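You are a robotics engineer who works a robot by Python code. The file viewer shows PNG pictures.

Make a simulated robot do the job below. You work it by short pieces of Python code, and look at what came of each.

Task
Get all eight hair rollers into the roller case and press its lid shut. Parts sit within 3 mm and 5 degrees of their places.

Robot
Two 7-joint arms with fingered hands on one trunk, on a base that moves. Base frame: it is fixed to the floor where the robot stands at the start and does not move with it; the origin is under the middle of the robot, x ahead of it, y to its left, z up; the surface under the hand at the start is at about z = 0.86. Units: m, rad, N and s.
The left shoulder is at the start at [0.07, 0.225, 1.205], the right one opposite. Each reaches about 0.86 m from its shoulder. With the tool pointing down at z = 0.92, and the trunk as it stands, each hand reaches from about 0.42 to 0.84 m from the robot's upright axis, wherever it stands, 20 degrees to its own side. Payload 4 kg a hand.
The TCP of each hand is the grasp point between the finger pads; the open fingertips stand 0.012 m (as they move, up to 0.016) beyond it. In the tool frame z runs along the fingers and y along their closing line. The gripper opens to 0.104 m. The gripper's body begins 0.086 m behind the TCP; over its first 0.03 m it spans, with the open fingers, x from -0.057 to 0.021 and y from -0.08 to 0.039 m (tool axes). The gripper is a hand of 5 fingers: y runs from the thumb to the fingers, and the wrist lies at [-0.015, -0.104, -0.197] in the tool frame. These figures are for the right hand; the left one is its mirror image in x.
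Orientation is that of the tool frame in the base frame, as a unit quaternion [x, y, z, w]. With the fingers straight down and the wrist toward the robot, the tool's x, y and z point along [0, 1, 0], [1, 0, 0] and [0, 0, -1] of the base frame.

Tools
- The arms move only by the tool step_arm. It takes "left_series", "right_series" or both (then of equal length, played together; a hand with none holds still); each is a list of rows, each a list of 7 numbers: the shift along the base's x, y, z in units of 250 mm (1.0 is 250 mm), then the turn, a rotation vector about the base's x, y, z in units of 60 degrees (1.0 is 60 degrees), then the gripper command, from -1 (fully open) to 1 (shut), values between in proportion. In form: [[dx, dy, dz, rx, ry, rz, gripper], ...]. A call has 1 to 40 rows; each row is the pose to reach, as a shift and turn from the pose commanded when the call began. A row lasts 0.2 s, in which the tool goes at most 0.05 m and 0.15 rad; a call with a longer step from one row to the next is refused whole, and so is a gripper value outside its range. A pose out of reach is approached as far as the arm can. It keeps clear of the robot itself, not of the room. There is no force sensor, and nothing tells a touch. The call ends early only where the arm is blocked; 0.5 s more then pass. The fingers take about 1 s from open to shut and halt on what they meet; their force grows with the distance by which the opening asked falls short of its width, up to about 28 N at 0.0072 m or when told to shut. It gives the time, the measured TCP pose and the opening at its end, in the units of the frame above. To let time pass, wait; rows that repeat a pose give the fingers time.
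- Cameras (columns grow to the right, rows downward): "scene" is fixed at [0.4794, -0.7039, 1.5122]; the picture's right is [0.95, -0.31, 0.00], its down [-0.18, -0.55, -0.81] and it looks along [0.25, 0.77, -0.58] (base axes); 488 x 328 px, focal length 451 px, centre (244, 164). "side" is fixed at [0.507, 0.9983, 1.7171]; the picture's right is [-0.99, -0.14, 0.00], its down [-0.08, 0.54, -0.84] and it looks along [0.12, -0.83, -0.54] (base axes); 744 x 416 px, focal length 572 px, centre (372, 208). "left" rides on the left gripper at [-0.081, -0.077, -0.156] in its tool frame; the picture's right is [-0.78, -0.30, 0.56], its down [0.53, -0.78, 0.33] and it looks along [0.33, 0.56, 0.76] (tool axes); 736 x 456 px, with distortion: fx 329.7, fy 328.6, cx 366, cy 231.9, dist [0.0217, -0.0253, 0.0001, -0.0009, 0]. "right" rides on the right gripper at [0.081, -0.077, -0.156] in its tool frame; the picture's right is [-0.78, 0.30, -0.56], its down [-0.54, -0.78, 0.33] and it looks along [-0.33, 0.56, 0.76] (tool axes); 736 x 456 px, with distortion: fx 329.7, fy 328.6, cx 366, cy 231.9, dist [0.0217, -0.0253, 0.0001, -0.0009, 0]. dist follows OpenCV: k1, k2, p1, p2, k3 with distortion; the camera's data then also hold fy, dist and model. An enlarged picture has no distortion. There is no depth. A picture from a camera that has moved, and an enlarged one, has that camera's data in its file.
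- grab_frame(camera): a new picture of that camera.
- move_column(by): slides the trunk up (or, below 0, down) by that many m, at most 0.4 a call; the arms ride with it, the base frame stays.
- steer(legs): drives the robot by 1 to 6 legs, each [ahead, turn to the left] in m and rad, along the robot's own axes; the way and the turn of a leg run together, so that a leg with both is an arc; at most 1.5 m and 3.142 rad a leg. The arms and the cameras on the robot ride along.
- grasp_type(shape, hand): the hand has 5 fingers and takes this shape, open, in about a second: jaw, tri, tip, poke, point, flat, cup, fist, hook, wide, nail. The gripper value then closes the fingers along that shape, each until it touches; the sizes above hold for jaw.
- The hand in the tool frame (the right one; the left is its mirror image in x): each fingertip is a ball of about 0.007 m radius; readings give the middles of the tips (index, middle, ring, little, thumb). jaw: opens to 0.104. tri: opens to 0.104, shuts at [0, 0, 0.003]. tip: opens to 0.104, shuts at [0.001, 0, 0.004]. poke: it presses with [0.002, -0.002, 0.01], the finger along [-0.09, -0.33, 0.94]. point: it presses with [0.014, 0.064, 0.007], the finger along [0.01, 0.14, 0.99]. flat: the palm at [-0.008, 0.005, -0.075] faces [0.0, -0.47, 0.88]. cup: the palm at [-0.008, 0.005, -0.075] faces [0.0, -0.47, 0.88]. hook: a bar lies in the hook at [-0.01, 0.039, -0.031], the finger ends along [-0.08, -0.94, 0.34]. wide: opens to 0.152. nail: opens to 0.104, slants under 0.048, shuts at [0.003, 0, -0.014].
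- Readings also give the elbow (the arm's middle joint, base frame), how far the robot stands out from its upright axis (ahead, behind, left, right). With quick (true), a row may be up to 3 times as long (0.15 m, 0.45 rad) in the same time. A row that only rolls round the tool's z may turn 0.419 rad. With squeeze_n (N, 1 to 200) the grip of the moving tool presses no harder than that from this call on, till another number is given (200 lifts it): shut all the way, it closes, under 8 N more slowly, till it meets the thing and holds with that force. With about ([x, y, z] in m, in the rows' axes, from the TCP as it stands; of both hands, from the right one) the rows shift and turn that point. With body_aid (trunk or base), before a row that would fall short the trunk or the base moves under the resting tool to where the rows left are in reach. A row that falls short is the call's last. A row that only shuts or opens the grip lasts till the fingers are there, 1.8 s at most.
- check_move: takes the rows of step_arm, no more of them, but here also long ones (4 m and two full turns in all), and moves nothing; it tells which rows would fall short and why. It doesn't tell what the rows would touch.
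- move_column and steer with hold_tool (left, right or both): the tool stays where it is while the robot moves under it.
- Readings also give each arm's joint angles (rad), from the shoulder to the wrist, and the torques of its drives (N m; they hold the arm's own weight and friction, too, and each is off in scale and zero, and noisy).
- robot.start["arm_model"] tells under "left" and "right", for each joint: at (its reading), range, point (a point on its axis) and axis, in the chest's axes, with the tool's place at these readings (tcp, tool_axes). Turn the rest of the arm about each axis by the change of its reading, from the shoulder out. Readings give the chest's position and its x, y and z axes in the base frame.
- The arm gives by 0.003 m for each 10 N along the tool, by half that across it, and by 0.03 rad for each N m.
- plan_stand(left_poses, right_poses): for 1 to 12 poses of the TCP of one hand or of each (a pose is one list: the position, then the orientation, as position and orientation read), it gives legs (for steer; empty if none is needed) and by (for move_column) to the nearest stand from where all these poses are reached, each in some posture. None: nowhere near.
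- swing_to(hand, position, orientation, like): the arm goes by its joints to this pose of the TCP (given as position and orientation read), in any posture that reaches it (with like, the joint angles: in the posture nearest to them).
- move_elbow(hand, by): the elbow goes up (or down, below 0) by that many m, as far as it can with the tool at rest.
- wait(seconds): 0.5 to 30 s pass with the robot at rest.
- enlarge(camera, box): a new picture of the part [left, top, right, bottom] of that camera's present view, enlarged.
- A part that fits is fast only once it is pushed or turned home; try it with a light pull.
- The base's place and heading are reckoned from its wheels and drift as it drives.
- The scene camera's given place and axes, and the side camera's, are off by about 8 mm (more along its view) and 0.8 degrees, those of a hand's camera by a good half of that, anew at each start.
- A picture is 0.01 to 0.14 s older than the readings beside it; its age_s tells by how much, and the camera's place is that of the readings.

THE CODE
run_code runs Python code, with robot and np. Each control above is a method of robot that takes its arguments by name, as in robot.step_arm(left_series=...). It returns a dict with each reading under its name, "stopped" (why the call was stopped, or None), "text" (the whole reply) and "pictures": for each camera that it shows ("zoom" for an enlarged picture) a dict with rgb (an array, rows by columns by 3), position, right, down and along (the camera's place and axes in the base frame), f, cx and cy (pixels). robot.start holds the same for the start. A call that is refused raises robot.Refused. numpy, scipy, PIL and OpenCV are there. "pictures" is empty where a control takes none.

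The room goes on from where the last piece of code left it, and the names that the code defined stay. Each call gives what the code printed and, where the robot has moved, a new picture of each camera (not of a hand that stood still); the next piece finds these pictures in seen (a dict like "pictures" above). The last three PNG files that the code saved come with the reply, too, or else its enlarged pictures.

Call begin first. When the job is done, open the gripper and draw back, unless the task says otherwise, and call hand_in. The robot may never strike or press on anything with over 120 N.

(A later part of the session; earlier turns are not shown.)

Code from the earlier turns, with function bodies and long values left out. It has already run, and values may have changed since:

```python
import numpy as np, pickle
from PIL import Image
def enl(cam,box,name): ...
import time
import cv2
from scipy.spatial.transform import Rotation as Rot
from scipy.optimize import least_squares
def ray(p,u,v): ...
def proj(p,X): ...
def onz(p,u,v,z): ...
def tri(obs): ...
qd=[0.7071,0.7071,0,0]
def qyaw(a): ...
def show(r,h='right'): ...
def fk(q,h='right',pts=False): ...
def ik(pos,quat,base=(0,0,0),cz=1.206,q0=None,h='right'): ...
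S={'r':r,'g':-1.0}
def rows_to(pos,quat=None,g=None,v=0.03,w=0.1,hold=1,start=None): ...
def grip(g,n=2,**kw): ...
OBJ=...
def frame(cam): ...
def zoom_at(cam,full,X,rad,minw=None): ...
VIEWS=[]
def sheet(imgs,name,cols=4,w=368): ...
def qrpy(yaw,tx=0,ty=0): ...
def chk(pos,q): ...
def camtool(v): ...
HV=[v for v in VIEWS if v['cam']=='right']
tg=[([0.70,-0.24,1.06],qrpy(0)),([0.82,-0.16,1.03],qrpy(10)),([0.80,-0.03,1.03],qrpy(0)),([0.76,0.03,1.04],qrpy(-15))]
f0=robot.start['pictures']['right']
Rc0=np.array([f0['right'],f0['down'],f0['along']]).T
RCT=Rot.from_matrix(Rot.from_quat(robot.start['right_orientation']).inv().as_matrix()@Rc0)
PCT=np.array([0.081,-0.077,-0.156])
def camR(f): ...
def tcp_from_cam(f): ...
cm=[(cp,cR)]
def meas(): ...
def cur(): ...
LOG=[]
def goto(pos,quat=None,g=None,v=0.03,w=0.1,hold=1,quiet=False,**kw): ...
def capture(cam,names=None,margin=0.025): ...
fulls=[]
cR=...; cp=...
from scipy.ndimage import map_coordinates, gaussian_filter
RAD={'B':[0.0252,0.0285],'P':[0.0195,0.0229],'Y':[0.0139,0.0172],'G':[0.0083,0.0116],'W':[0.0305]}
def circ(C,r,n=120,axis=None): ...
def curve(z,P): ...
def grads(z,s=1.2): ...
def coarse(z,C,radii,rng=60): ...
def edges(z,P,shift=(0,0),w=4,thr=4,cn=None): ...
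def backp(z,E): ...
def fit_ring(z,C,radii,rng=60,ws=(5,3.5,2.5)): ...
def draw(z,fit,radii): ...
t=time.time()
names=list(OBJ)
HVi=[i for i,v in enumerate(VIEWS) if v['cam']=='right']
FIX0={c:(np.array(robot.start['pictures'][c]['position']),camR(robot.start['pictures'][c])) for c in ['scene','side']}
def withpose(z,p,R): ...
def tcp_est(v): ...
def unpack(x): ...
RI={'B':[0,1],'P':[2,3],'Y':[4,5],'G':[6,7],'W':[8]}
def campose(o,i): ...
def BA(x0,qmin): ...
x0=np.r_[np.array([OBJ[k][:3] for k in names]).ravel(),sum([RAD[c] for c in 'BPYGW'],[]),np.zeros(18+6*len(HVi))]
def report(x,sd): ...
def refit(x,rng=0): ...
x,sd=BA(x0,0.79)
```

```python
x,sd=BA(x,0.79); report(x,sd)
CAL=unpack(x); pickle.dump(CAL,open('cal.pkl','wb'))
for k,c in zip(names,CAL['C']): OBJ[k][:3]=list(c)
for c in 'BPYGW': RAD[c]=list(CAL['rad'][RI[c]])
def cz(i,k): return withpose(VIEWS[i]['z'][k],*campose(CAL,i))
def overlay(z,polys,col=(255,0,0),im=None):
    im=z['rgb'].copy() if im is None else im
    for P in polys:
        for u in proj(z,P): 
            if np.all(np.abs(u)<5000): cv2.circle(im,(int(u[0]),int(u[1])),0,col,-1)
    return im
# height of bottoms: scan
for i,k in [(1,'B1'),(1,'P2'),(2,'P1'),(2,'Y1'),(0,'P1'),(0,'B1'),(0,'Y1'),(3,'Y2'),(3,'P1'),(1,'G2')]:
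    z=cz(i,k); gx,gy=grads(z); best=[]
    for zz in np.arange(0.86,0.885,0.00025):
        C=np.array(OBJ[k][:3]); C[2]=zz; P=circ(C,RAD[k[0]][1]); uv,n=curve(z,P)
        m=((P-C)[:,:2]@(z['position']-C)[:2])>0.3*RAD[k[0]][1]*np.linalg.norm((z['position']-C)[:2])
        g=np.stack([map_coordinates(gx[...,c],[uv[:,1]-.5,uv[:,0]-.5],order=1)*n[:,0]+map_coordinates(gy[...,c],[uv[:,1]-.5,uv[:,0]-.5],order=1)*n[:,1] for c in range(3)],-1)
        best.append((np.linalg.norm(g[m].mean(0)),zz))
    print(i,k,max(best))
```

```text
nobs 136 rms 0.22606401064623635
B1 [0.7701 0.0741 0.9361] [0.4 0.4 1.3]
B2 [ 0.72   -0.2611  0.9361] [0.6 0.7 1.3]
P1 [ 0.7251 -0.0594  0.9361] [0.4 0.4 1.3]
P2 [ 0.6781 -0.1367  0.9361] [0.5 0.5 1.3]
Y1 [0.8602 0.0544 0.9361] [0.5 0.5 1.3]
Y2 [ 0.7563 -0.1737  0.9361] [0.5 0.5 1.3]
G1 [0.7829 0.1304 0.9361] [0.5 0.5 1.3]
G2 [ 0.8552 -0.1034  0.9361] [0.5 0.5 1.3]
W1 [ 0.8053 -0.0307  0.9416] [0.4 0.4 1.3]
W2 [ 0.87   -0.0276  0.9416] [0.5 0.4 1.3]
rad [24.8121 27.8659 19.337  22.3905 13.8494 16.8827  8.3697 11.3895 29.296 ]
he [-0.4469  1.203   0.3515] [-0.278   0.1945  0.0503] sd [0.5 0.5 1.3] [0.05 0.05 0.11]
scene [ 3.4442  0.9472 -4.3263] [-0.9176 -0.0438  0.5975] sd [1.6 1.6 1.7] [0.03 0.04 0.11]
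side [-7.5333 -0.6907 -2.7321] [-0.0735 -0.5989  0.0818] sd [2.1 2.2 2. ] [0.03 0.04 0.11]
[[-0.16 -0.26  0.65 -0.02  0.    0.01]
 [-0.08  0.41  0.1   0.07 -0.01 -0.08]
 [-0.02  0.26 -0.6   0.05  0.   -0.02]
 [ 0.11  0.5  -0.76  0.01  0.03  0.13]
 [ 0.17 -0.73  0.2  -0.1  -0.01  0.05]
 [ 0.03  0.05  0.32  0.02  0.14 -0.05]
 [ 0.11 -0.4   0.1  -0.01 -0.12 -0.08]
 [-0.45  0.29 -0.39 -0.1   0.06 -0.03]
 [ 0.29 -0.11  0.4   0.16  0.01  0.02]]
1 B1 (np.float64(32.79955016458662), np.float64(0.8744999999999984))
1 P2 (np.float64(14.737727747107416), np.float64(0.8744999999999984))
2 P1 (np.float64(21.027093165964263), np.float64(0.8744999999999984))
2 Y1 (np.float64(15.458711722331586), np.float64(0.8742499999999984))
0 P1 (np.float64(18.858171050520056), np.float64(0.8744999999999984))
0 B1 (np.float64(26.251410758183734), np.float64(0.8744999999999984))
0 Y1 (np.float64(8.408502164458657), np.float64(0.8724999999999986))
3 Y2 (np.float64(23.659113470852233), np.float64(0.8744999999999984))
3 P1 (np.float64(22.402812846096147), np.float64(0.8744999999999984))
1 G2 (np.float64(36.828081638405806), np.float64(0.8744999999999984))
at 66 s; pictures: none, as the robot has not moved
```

```python
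def calib(z,cam):
    if cam in FIX0:
        p,R=FIX0[cam]; d=CAL[cam]; return withpose(z,p+d[:3],Rot.from_rotvec(d[3:])*R)
    cp,cR=S['cmd']; p,R=tcp_from_cam(z); mp,mR=meas()
    p=cp*0.5+p*0.3+mp*0.2; R=Rot.from_rotvec(0.3*(R*cR.inv()).as_rotvec()+0.2*(mR*cR.inv()).as_rotvec())*cR
    return withpose(z,p+R.apply(PCT+CAL['he'][:3]),R*Rot.from_rotvec(CAL['he'][3:])*RCT)
def E(cam,box): return calib(robot.enlarge(camera=cam,box=box)['pictures']['zoom'],cam)
def save(im,name): Image.fromarray(im if isinstance(im,np.ndarray) else im['rgb']).save(name)
za=E('side',[200,270,340,350]); zb=E('right',[290,90,470,200]); save(za,'a.png'); save(zb,'b.png')
```

```text
at 66 s; pictures: a.png, b.png
```

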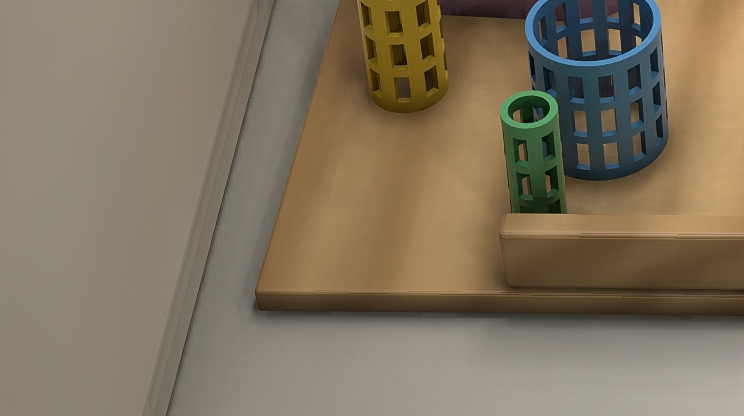

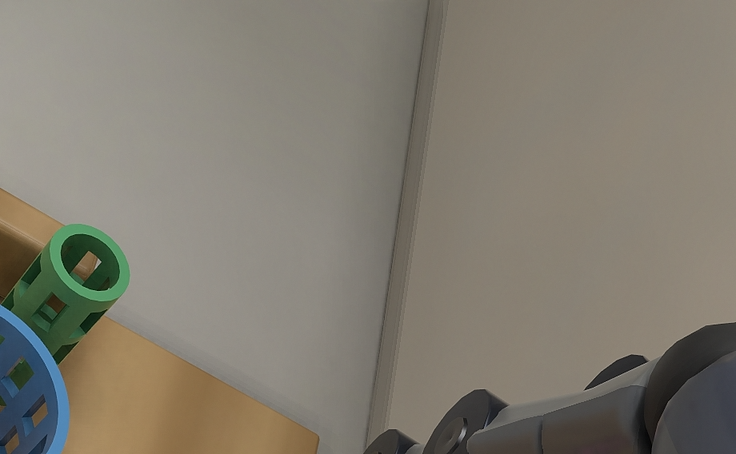

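```python
c=onz(za,257,291,0.8745); print('tray corner',c)
for zz in (0.860,0.8625): print(zz,proj(za,[c[0],c[1],zz]))
W=[onz(za,166,414,0.8625),onz(za,274,2,0.8625),onz(zb,427,2,0.8625),onz(zb,366,450,0.8625)]
for w in W: print(w)
W=np.array(W); k=np.polyfit(W[:,1],W[:,0],1); print(k,np.degrees(np.arctan(-k[0])),'wall x at y=-0.028:',np.polyval(k,-0.028),'at .054',np.polyval(k,.054))
goto([0.83,-0.13,1.06],qrpy(45)); 
goto([0.84,-0.22,1.00],qrpy(10),hold=3)
f=calib(frame('right'),'right'); zl1=calib(zoom_at('right',frame('right'),[0.855,-0.2,0.885],0.06),'right'); save(zl1,'l1.png')
```

```text
tray corner [0.8855 0.1824 0.8745]
0.86 [[261.6196 317.4774]]
0.8625 [[260.8274 312.9372]]
[0.9043 0.2393 0.8625]
[ 0.9434 -0.0083  0.8625]
[0.8693 0.4409 0.8625]
[0.9096 0.1976 0.8625]
[-0.1645  0.9424] 9.343068201156232 wall x at y=-0.028: 0.9470148263573092 at .054 0.9335235127798918
cmd [ 0.83 -0.13  1.06] err mm [-1.8 -0.8 -0.8] deg [-0.02  0.26 -0.03] open 0.0987 stopped None
cmd [ 0.84 -0.22  1.  ] err mm [-0.4 -0.7  0.3] deg [0.   0.   0.07] open 0.0987 stopped None
at 71 s; pictures: scene, right, side, l1.png
```

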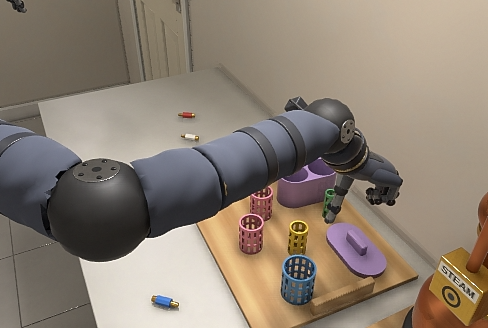

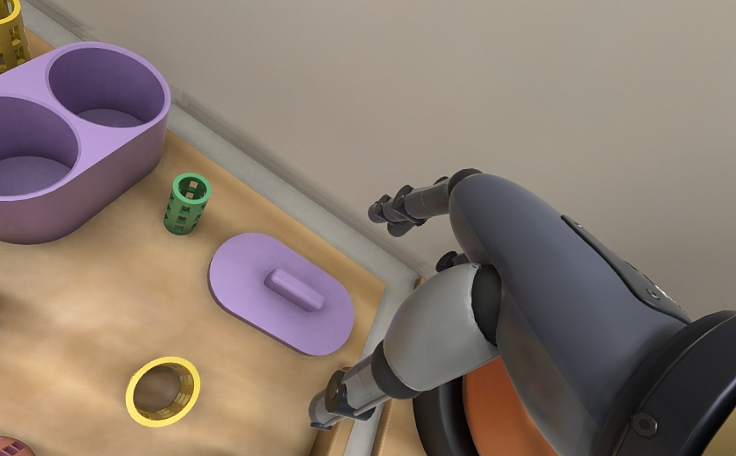

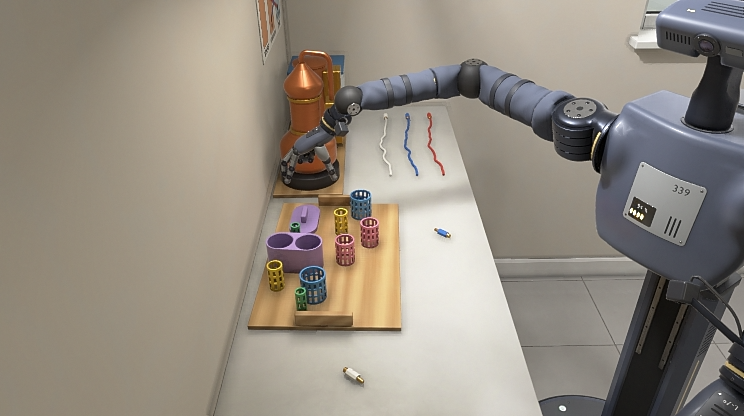

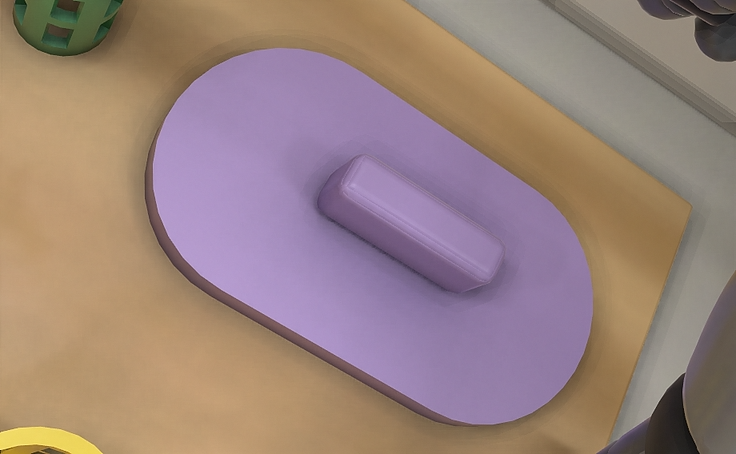

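```python
def stadium(C,yaw,half,r,n=160,tilt=None):
    L=2*np.pi*r+4*half; s=np.arange(n)/n*L; P=[]
    # fixed parameterisation: 3/8 arc,1/8 line ...
    na=n*5//16; nl=n//2-na
    a=np.linspace(-np.pi/2,np.pi/2,na); A=np.c_[half+r*np.cos(a),r*np.sin(a)]
    l=np.c_[np.linspace(half,-half,nl+2)[1:-1],np.full(nl,r)]
    P=np.r_[A,l,-A,-l]; P=np.c_[P,np.zeros(len(P))]
    R=Rot.from_euler('z',yaw)
    if tilt is not None: R=Rot.from_rotvec([tilt[0],tilt[1],0])*R
    return np.array(C)+R.apply(P)
def fit_model(zs,model,x0,sig,ws=(8,5,3,2.5),mask=None,thr=3,offs=0.0):
    x=np.array(x0,float); x0=x.copy(); sig=np.array(sig)
    for w in ws:
        Es=[[edges(z,P,w=w,thr=thr) for P in model(x)] for z in zs]
        if mask is not None: Es=[[(e,ok&m) for (e,ok),m in zip(es,mask(z,x))] for z,es in zip(zs,Es)]
        def res(x):
            out=[]; Ps=model(x)
            for z,es in zip(zs,Es):
                for P,(e,ok) in zip(Ps,es):
                    uv,n=curve(z,P); out.append(np.sum((e-uv)*n,1)[ok])
            return np.concatenate(out+[(x-x0)/sig])
        s=least_squares(res,x,loss='cauchy',f_scale=1.0,x_scale=sig); x=s.x
    e=s.fun[:-len(x)]
    return x,(len(e),float(np.mean(np.abs(e)<1.2)))
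zl2=calib(zoom_at('scene',frame('scene'),[0.855,-0.2,0.885],0.06),'scene')
zl3=calib(zoom_at('side',frame('side'),[0.855,-0.2,0.885],0.06),'side')
zs=[zl1,zl2,zl3]
for zz in (0.882,0.885,0.888): print([onz(zl1,*uv,zz) for uv in [(200,70),(540,410)]])
a,b=onz(zl1,200,72,0.885),onz(zl1,545,405,0.885)
x0=np.r_[(a+b)/2,np.arctan2(*(a-b)[1::-1]),0.0324,0.035]
m=lambda x:[stadium(x[:3],x[3],x[4],x[5])]
xl,q=fit_model(zs,m,x0,[.01,.01,.01,.2,.005,.005],ws=(25,15,10,6,4,3,2.5)); print(xl,np.degrees(xl[3]),q)
sheet([overlay(z,m(xl)+[stadium([xl[0],xl[1],0.8745],*xl[3:])]) for z in zs],'a.png',2,736)
W1,W2=np.array(OBJ['W1'][:3]),np.array(OBJ['W2'][:3])
x0=np.r_[(W1+W2)/2+[0,0,0.001],np.arctan2(*(W2-W1)[1::-1]),0.0324,0.0325]
zs=[cz(1,'W2'),cz(2,'W1'),cz(4,'W1'),cz(9,'W1'),cz(10,'W1'),cz(8,'W1')]
xc,q=fit_model(zs,m,x0,[.01,.01,.01,.2,.005,.005],ws=(4,3,2.5)); print(xc,np.degrees(xc[3]),q,x0)
sheet([overlay(z,m(xc)) for z in zs[:4]],'b.png',2,736)
```

```text
[array([ 0.8636, -0.1382,  0.882 ]), array([ 0.8479, -0.2729,  0.882 ])]
[array([ 0.8624, -0.1384,  0.885 ]), array([ 0.8469, -0.2716,  0.885 ])]
[array([ 0.8611, -0.1385,  0.888 ]), array([ 0.8458, -0.2703,  0.888 ])]
[ 0.8606 -0.2074  0.8853  1.688   0.0322  0.036 ] 96.7160684959089 (466, 0.9892703862660944)
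[ 0.8377 -0.0292  0.9431  0.0477  0.0323  0.0329] 2.7313425180949493 (922, 1.0) [ 0.8377 -0.0292  0.9426  0.048   0.0324  0.0325]
at 71 s; pictures: a.png, b.png
```

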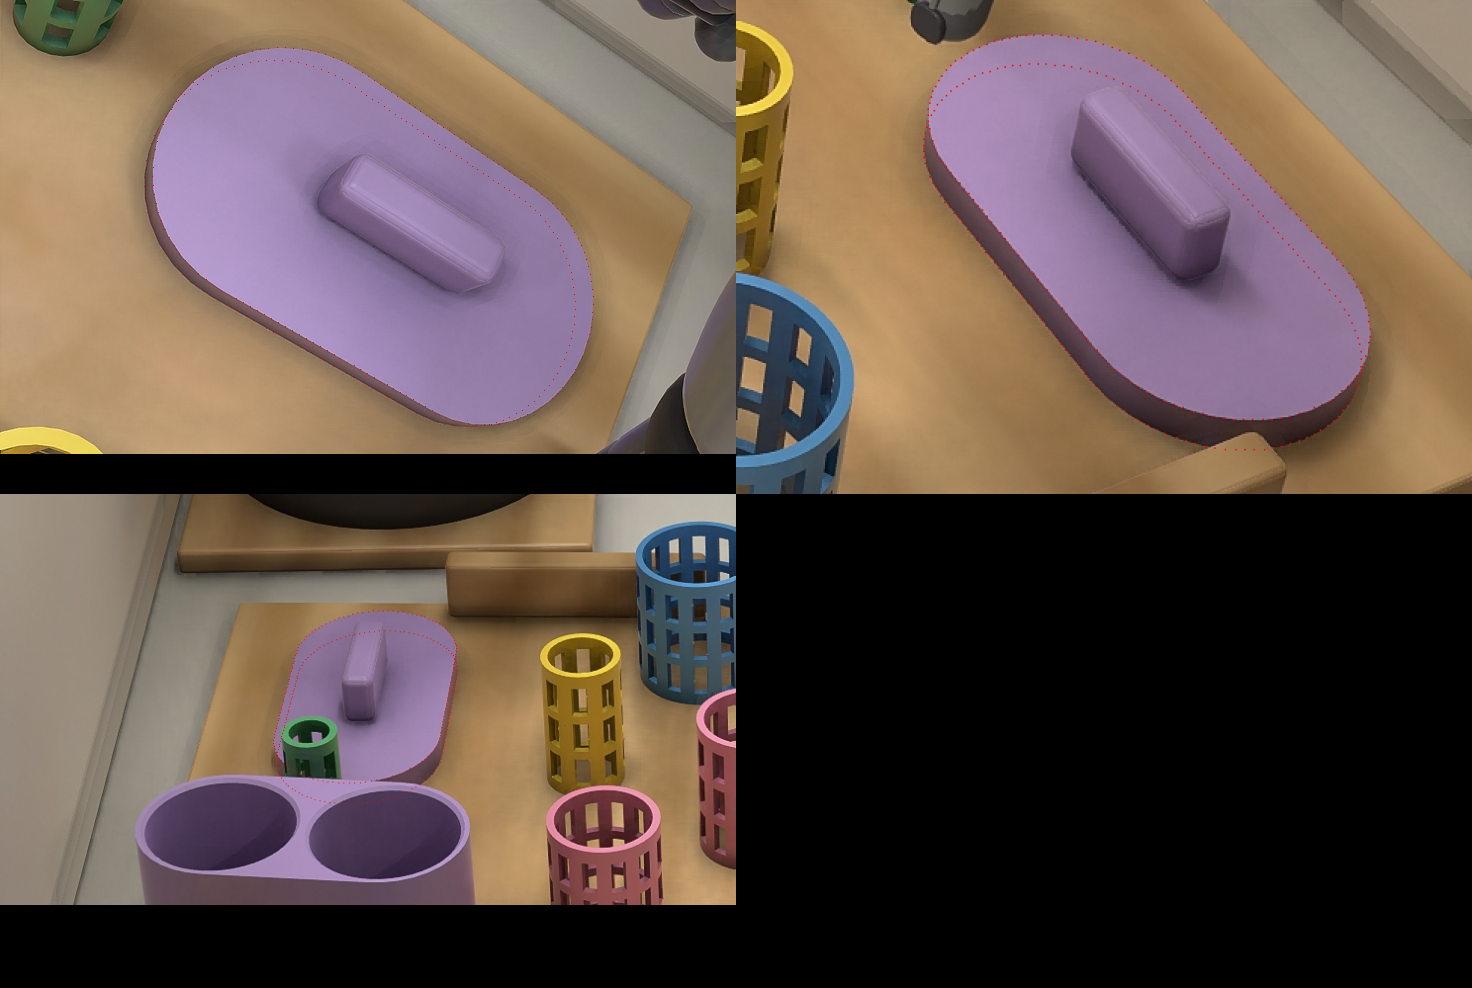

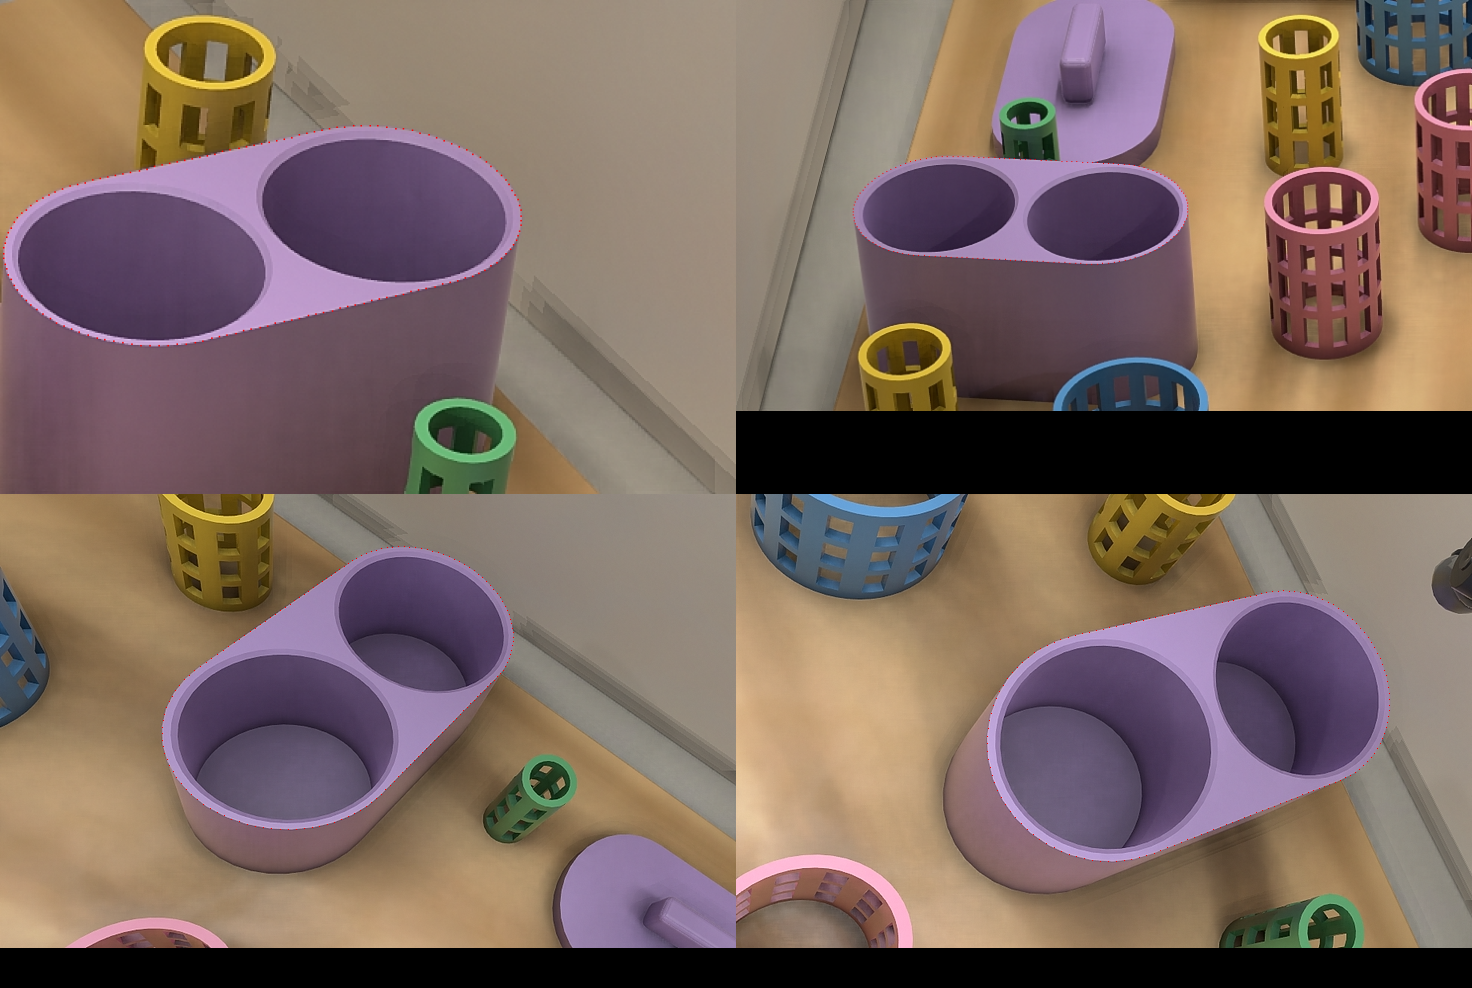

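```python
LID=xl.copy(); CASE=xc.copy()
def gv(op): return float(np.clip(1-op/0.052,-1,1))
def tips_world():
    p,R=cur(); return p+R.apply(np.array(S['r']['right_fingertips'])[[0,1,4]])
def look(X,rad=0.06,cams=('right','scene','side')):
    out=[]
    for c in cams:
        z=zoom_at(c,calib(frame(c),c),X,rad)
        if z is not None: z=calib(z,c); z['cam']=c; out.append(z)
    return out
def drawtips(z,im=None):
    im=z['rgb'].copy() if im is None else im
    for T in tips_world():
        u=proj(z,T)[0]; rr=0.007*z['f']/((T-z['position'])@z['along'])
        cv2.circle(im,(int(u[0]),int(u[1])),int(rr),(0,255,0),1)
    return im
goto([0.80,-0.10,1.03],qrpy(9))
B=np.array(OBJ['B1'][:3])
goto([B[0],B[1],1.0],qrpy(9),g=gv(0.074))
goto([B[0],B[1],0.955],qrpy(9),hold=3); print(S['r']['right_fingertips'])
zs=look(B+[0,0,0.01],0.055)
sheet([drawtips(z,overlay(z,[circ(B,RAD['B'][1])])) for z in zs],'a.png',2,736)
```

```text
cmd [ 0.8  -0.1   1.03] err mm [-1.4 -1.4  0.4] deg [-0.06 -0.25 -0.08] open 0.0987 stopped None
cmd [0.7701 0.0741 1.    ] err mm [ 0.3  1.8 -0.8] deg [-0.15 -0.17 -0.08] open 0.0764 stopped None
cmd [0.7701 0.0741 0.955 ] err mm [ 1.7 -2.5  0.9] deg [-0.06 -0.25 -0.08] open 0.0764 stopped None
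[[0.0083, 0.0439, 0.0043], [-0.0092, 0.0442, 0.0036], [-0.0245, -0.0071, -0.0558], [-0.0358, -0.0088, -0.0624], [-0.0001, -0.0449, 0.0023]]
at 76 s; pictures: scene, right, side, a.png
```

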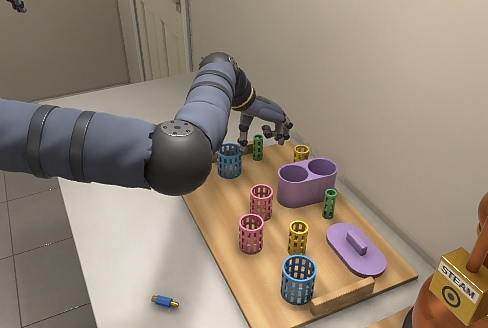

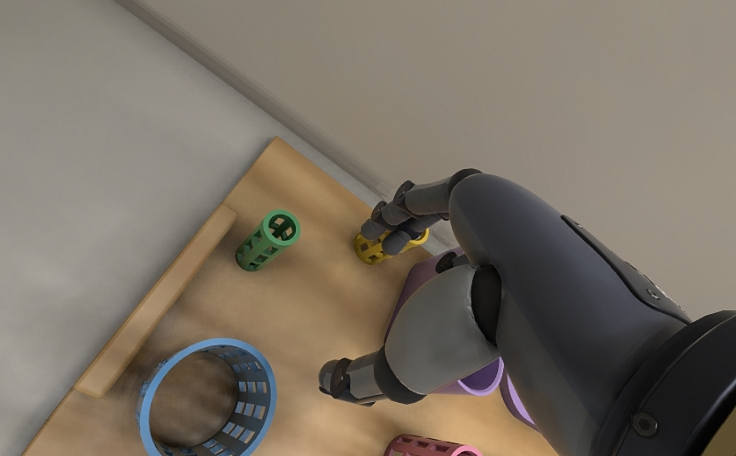

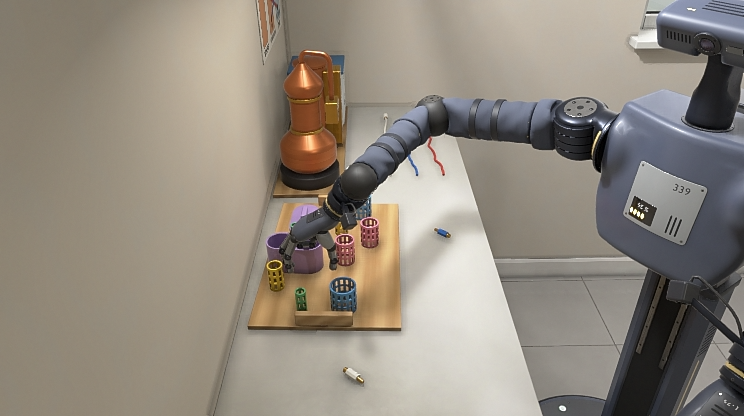

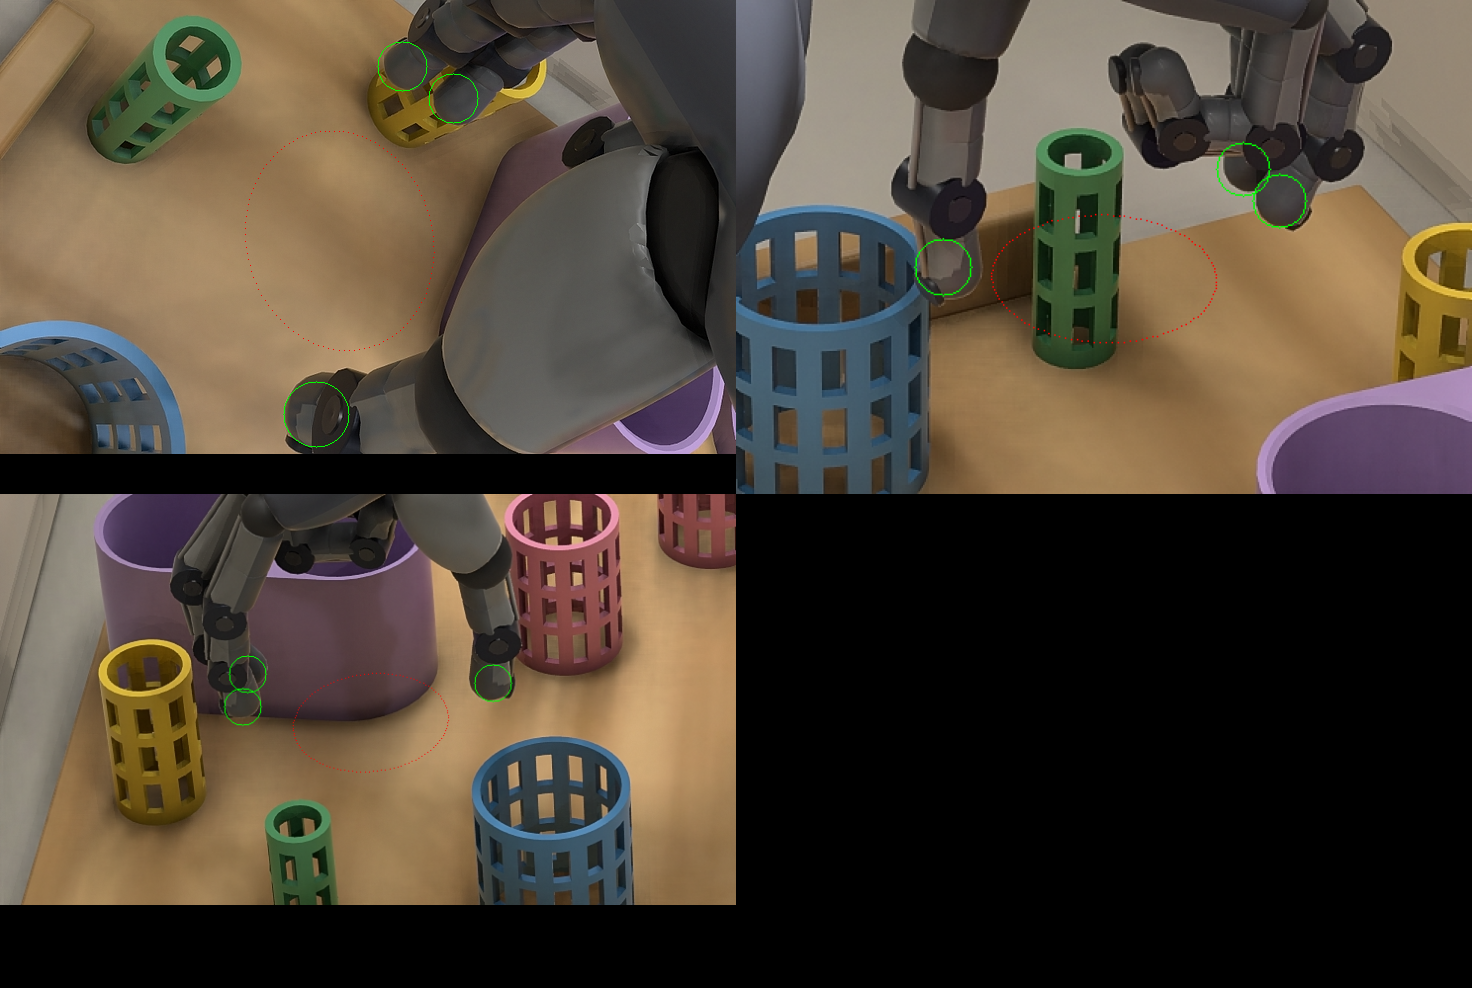

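```python
z_r,z_sc,z_si=zs
X,e=tri([(z_sc,820-736,268),(z_si,552,787-494)]); print(X,e)
OBJ['B1'][:3]=[X[0],X[1],0.9361]
goto([0.76,0.04,1.05],qrpy(9),hold=3)
def locate(k,cams=('right','scene','side'),rng=25,show=False,C0=None,qmin=0.55):
    C=np.array(OBJ[k][:3] if C0 is None else C0); out=[]; ims=[]
    for z in look(C,RAD[k[0]][-1]+0.02,cams):
        f=fit_ring(z,C,RAD[k[0]],rng=rng); o=z['position']; d=f['C']-o; Xp=o+d*(C[2]-o[2])/d[2]
        out.append((z['cam'],Xp,f['q'])); ims.append(draw(z,f,None))
    good=[a for a in out if a[2]>qmin]
    Xm=np.average([a[1] for a in good],axis=0,weights=[a[2]**2 for a in good]) if good else None
    print(k,Xm,'|',' '.join('%s d=(%.1f,%.1f) q%.2f'%(c,*((X-C)[:2]*1000),q) for c,X,q in out))
    return Xm,ims
ims=[]
for k in OBJ:
    X,im=locate(k,cams=('right','scene','side') if k in('B1','G1','Y1','W1','W2') else ('scene','side'))
    if k=='B1': ims=im; OBJ[k][:3]=list(X)
sheet(ims,'a.png',3,490)
```

```text
[0.707  0.072  0.9124] [0.3, 0.3]
cmd [0.76 0.04 1.05] err mm [-1.6 -1.8  0. ] deg [-0.06 -0.25 -0.08] open 0.0764 stopped None
B1 None | right d=(-2.8,-8.3) q0.05 scene d=(-3.8,18.5) q0.15 side d=(0.7,-8.6) q0.13
Traceback (most recent call last):
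  File "code18", line 18, in <module>
    if k=='B1': ims=im; OBJ[k][:3]=list(X)
                                   ~~~~^^^
TypeError: 'NoneType' object is not iterable
at 78 s; pictures: scene, right, side, 188_zoom.png, 190_zoom.png, 192_zoom.png
```

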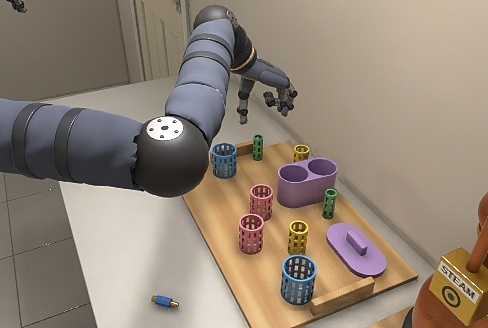

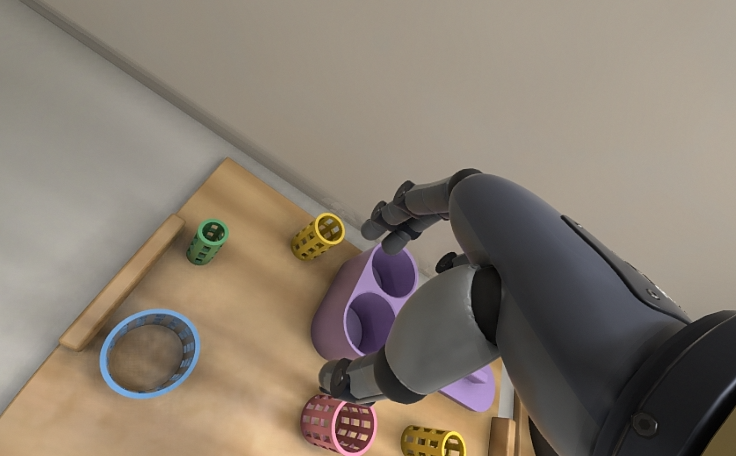

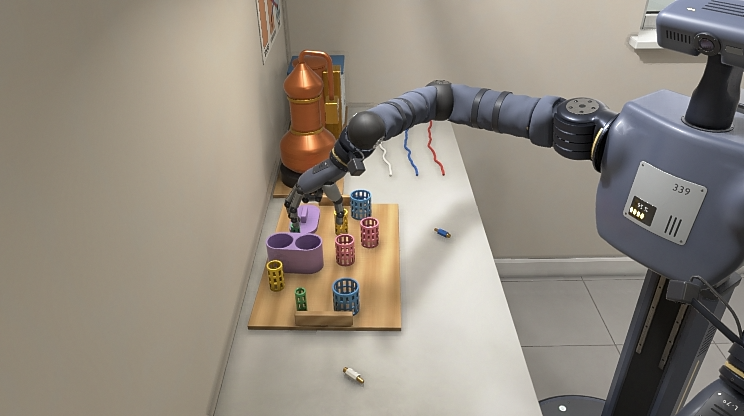

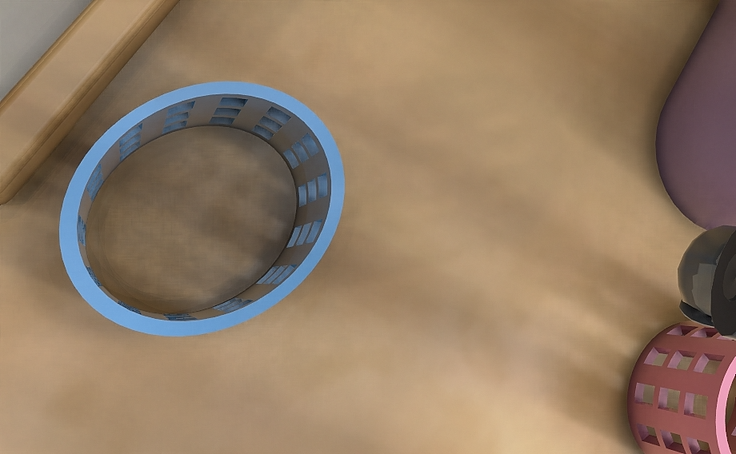

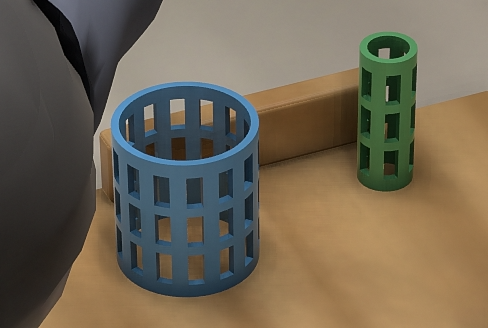

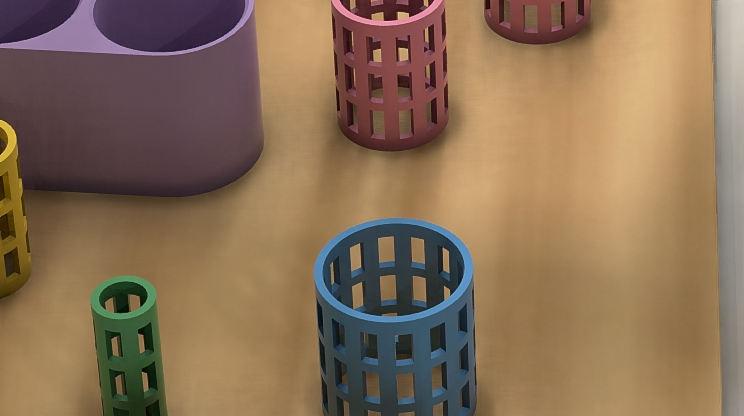

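```python
S['r']=robot.wait(seconds=2)
f=calib(frame('right'),'right'); X=onz(f,150,354,0.9361); print(X); OBJ['B1'][:3]=list(X)
ims=[]
for k in OBJ:
    X,im=locate(k,cams=('right','scene','side') if k in('B1','G1','Y1','W2') else ('scene','side'))
    if k=='B1': ims=im; OBJ[k][:3]=list(X)
sheet(ims,'a.png',3,490)
```

```text
[0.6905 0.105  0.9361]
B1 [0.6927 0.1037 0.9361] | right d=(2.1,-0.8) q1.00 scene d=(2.2,-1.7) q0.99 side d=(2.2,-1.6) q1.00
B2 [ 0.72   -0.2611  0.9361] | scene d=(-0.0,0.0) q1.00 side d=(0.0,-0.0) q0.90
P1 [ 0.7251 -0.0594  0.9361] | scene d=(0.0,-0.0) q1.00 side d=(-0.0,-0.0) q1.00
P2 [ 0.6781 -0.1367  0.9361] | scene d=(-0.0,-0.0) q1.00 side d=(0.0,-0.0) q0.99
Y1 [0.8601 0.0547 0.9361] | right d=(-0.4,0.8) q1.00 scene d=(0.0,0.1) q1.00 side d=(0.0,-0.0) q1.00
Y2 [ 0.7562 -0.1737  0.9361] | scene d=(-0.0,0.0) q1.00 side d=(-0.0,0.1) q0.52
G1 [0.7829 0.1307 0.9361] | right d=(-0.1,0.8) q1.00 scene d=(0.1,0.2) q0.90 side d=(0.0,0.0) q0.98
G2 [ 0.8551 -0.1034  0.9361] | scene d=(-0.0,-0.0) q1.00 side d=(-0.1,0.4) q0.37
W1 [ 0.8054 -0.0308  0.9416] | scene d=(0.0,0.0) q1.00 side d=(0.0,-0.1) q1.00
W2 [ 0.8699 -0.0273  0.9416] | right d=(-0.5,1.1) q0.83 scene d=(0.1,0.1) q1.00 side d=(0.0,-0.1) q1.00
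at 80 s; pictures: scene, side, a.png
```

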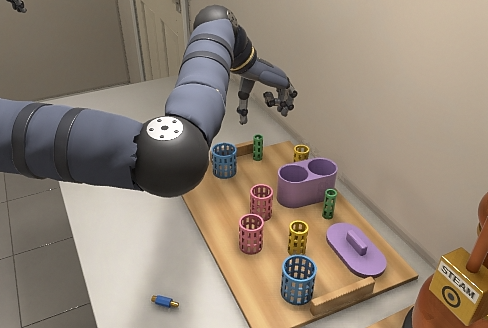

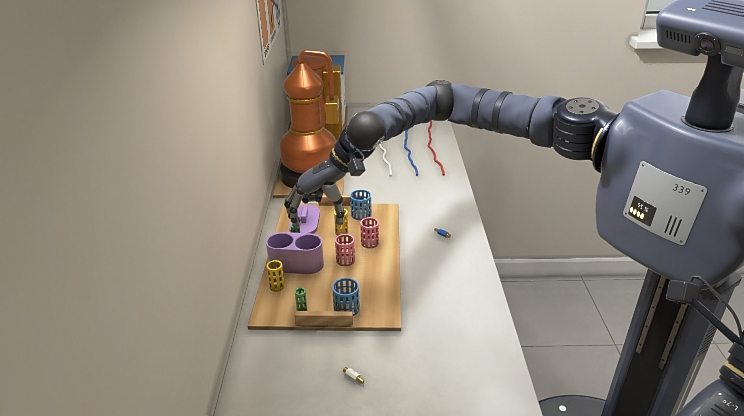

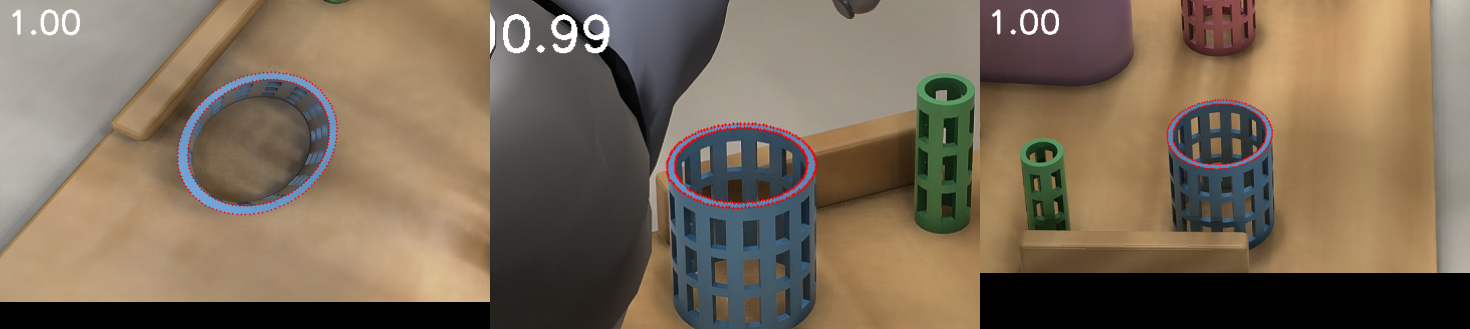

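```python
B=np.array([0.6927,0.1034,0.9361]); OBJ['B1'][:3]=list(B)
goto([B[0],B[1]+0.0005,1.0],qrpy(9))
goto([B[0],B[1]+0.0005,0.958],qrpy(9),hold=4)
X,im=locate('B1',rng=15,qmin=0.45)
if X is not None and np.linalg.norm(X-B)<0.002:
    goto([B[0],B[1]+0.0005,0.9346],qrpy(9),v=0.008,hold=2)
zs=look(B,0.05)
sheet([drawtips(z,overlay(z,[circ(B,RAD['B'][1])])) for z in zs],'a.png',2,736)
```

```text
cmd [0.6927 0.1039 1.    ] err mm [-0.1 -1.6 -0.5] deg [-0.06 -0.25 -0.08] open 0.0764 stopped None
cmd [0.6927 0.1039 0.958 ] err mm [ 0.6 -0.8  0. ] deg [-0.07 -0.09 -0.08] open 0.0764 stopped None
B1 [0.6925 0.1038 0.9361] | right d=(-0.6,0.9) q0.99 scene d=(0.0,-0.1) q0.80 side d=(-0.0,0.0) q0.95
cmd [0.6927 0.1039 0.9346] err mm [-0.2  1.1  1. ] deg [-0.06 -0.25 -0.08] open 0.0764 stopped None
at 84 s; pictures: scene, right, side, a.png
```

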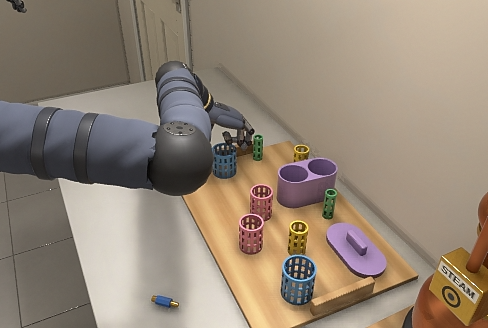

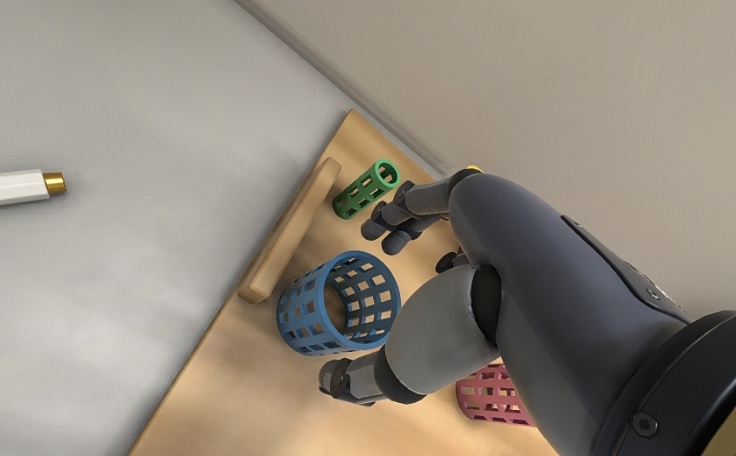

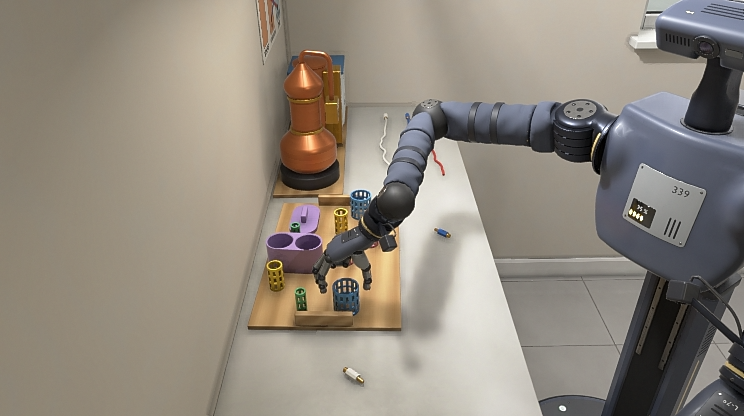

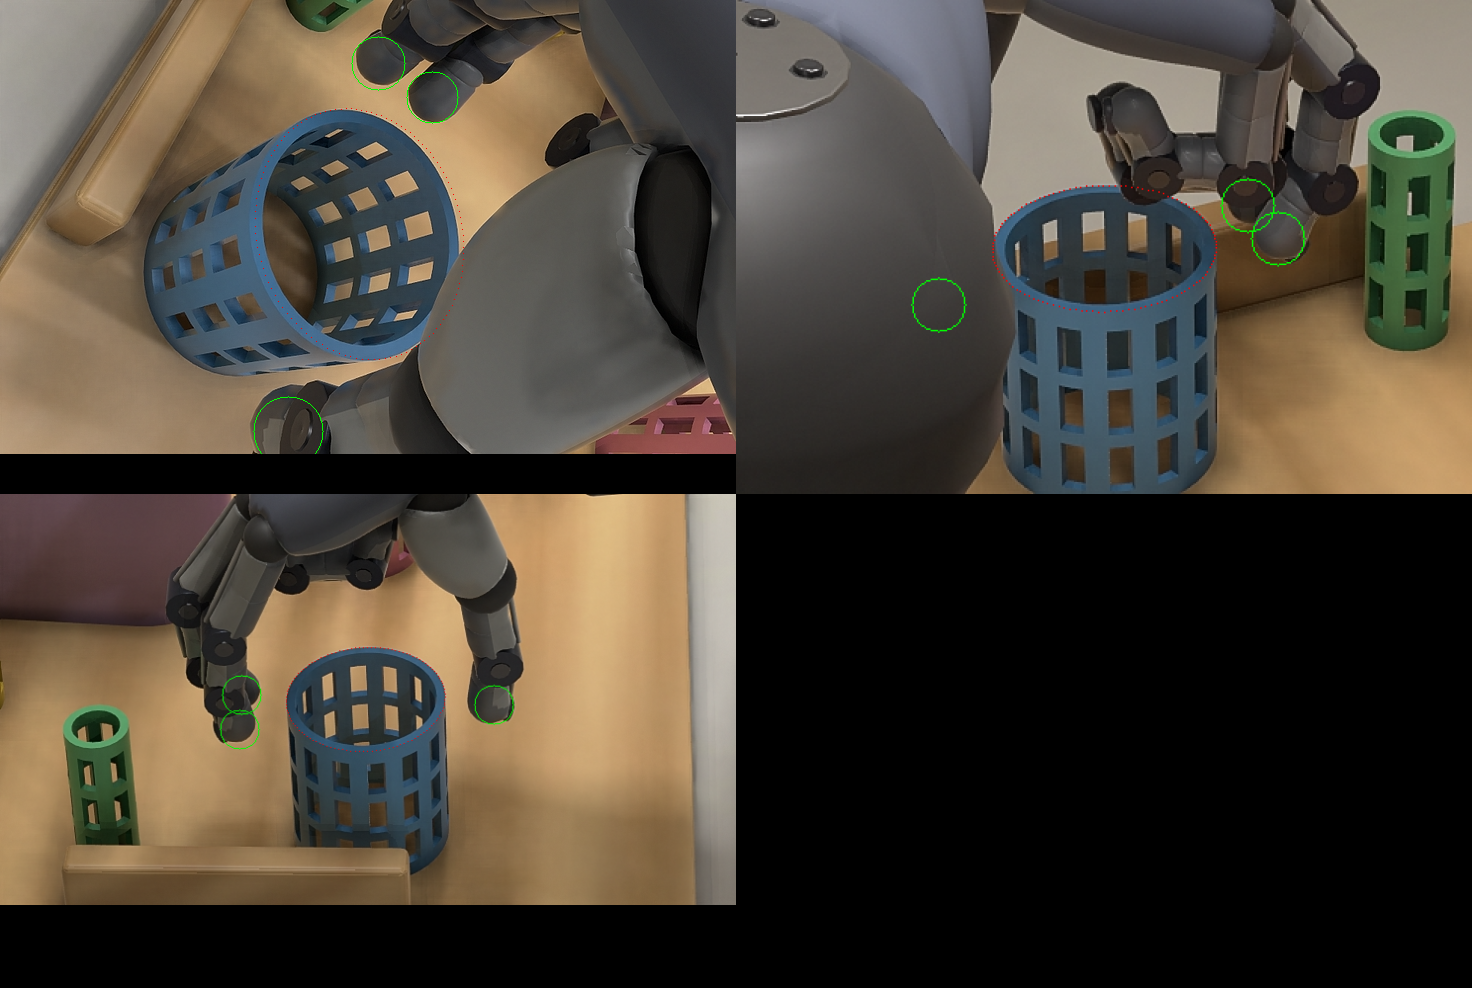

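```python
def handcam(z):   # camera pose from commanded pose alone
    p,R=cur(); return withpose(z,p+R.apply(PCT+CAL['he'][:3]),R*Rot.from_rotvec(CAL['he'][3:])*RCT)
def hand_off(k,C,z=None,rng=15):
    if z is None: z=look(C,RAD[k[0]][-1]+0.02,('right',))[0]
    z=handcam(z); f=fit_ring(z,C,RAD[k[0]],rng=rng)
    print('true hand - cmd (mm)',np.round((C-f['C'])*1000,2),'q %.2f'%f['q']); return np.array(C)-f['C']
off=hand_off('B1',B,zs[0])
tgt=np.array([B[0],B[1],0.9346])-np.clip(off,-0.002,0.002)
goto(tgt,qrpy(9),hold=2)
off=hand_off('B1',B)
grip(1,n=3,squeeze_n=6)
zs=look(B,0.05)
sheet([drawtips(z,overlay(z,[circ(B,RAD['B'][1]),circ(B-[0,0,0.0616],RAD['B'][1])])) for z in zs],'a.png',2,736)
```

```text
true hand - cmd (mm) [ 1.04 -0.4   0.97] q 0.83
cmd [0.6917 0.1038 0.9336] err mm [-0.5 -1.2 -0. ] deg [-0.06 -0.25 -0.08] open 0.0764 stopped None
true hand - cmd (mm) [-0.05 -0.55  0.79] q 0.82
grip 1 open 0.0486 tips [[0.0087, 0.0283, 0.0037], [-0.0079, 0.0274, 0.0037], [0.001, -0.0365, 0.003]] None
at 87 s; pictures: scene, right, side, a.png
```

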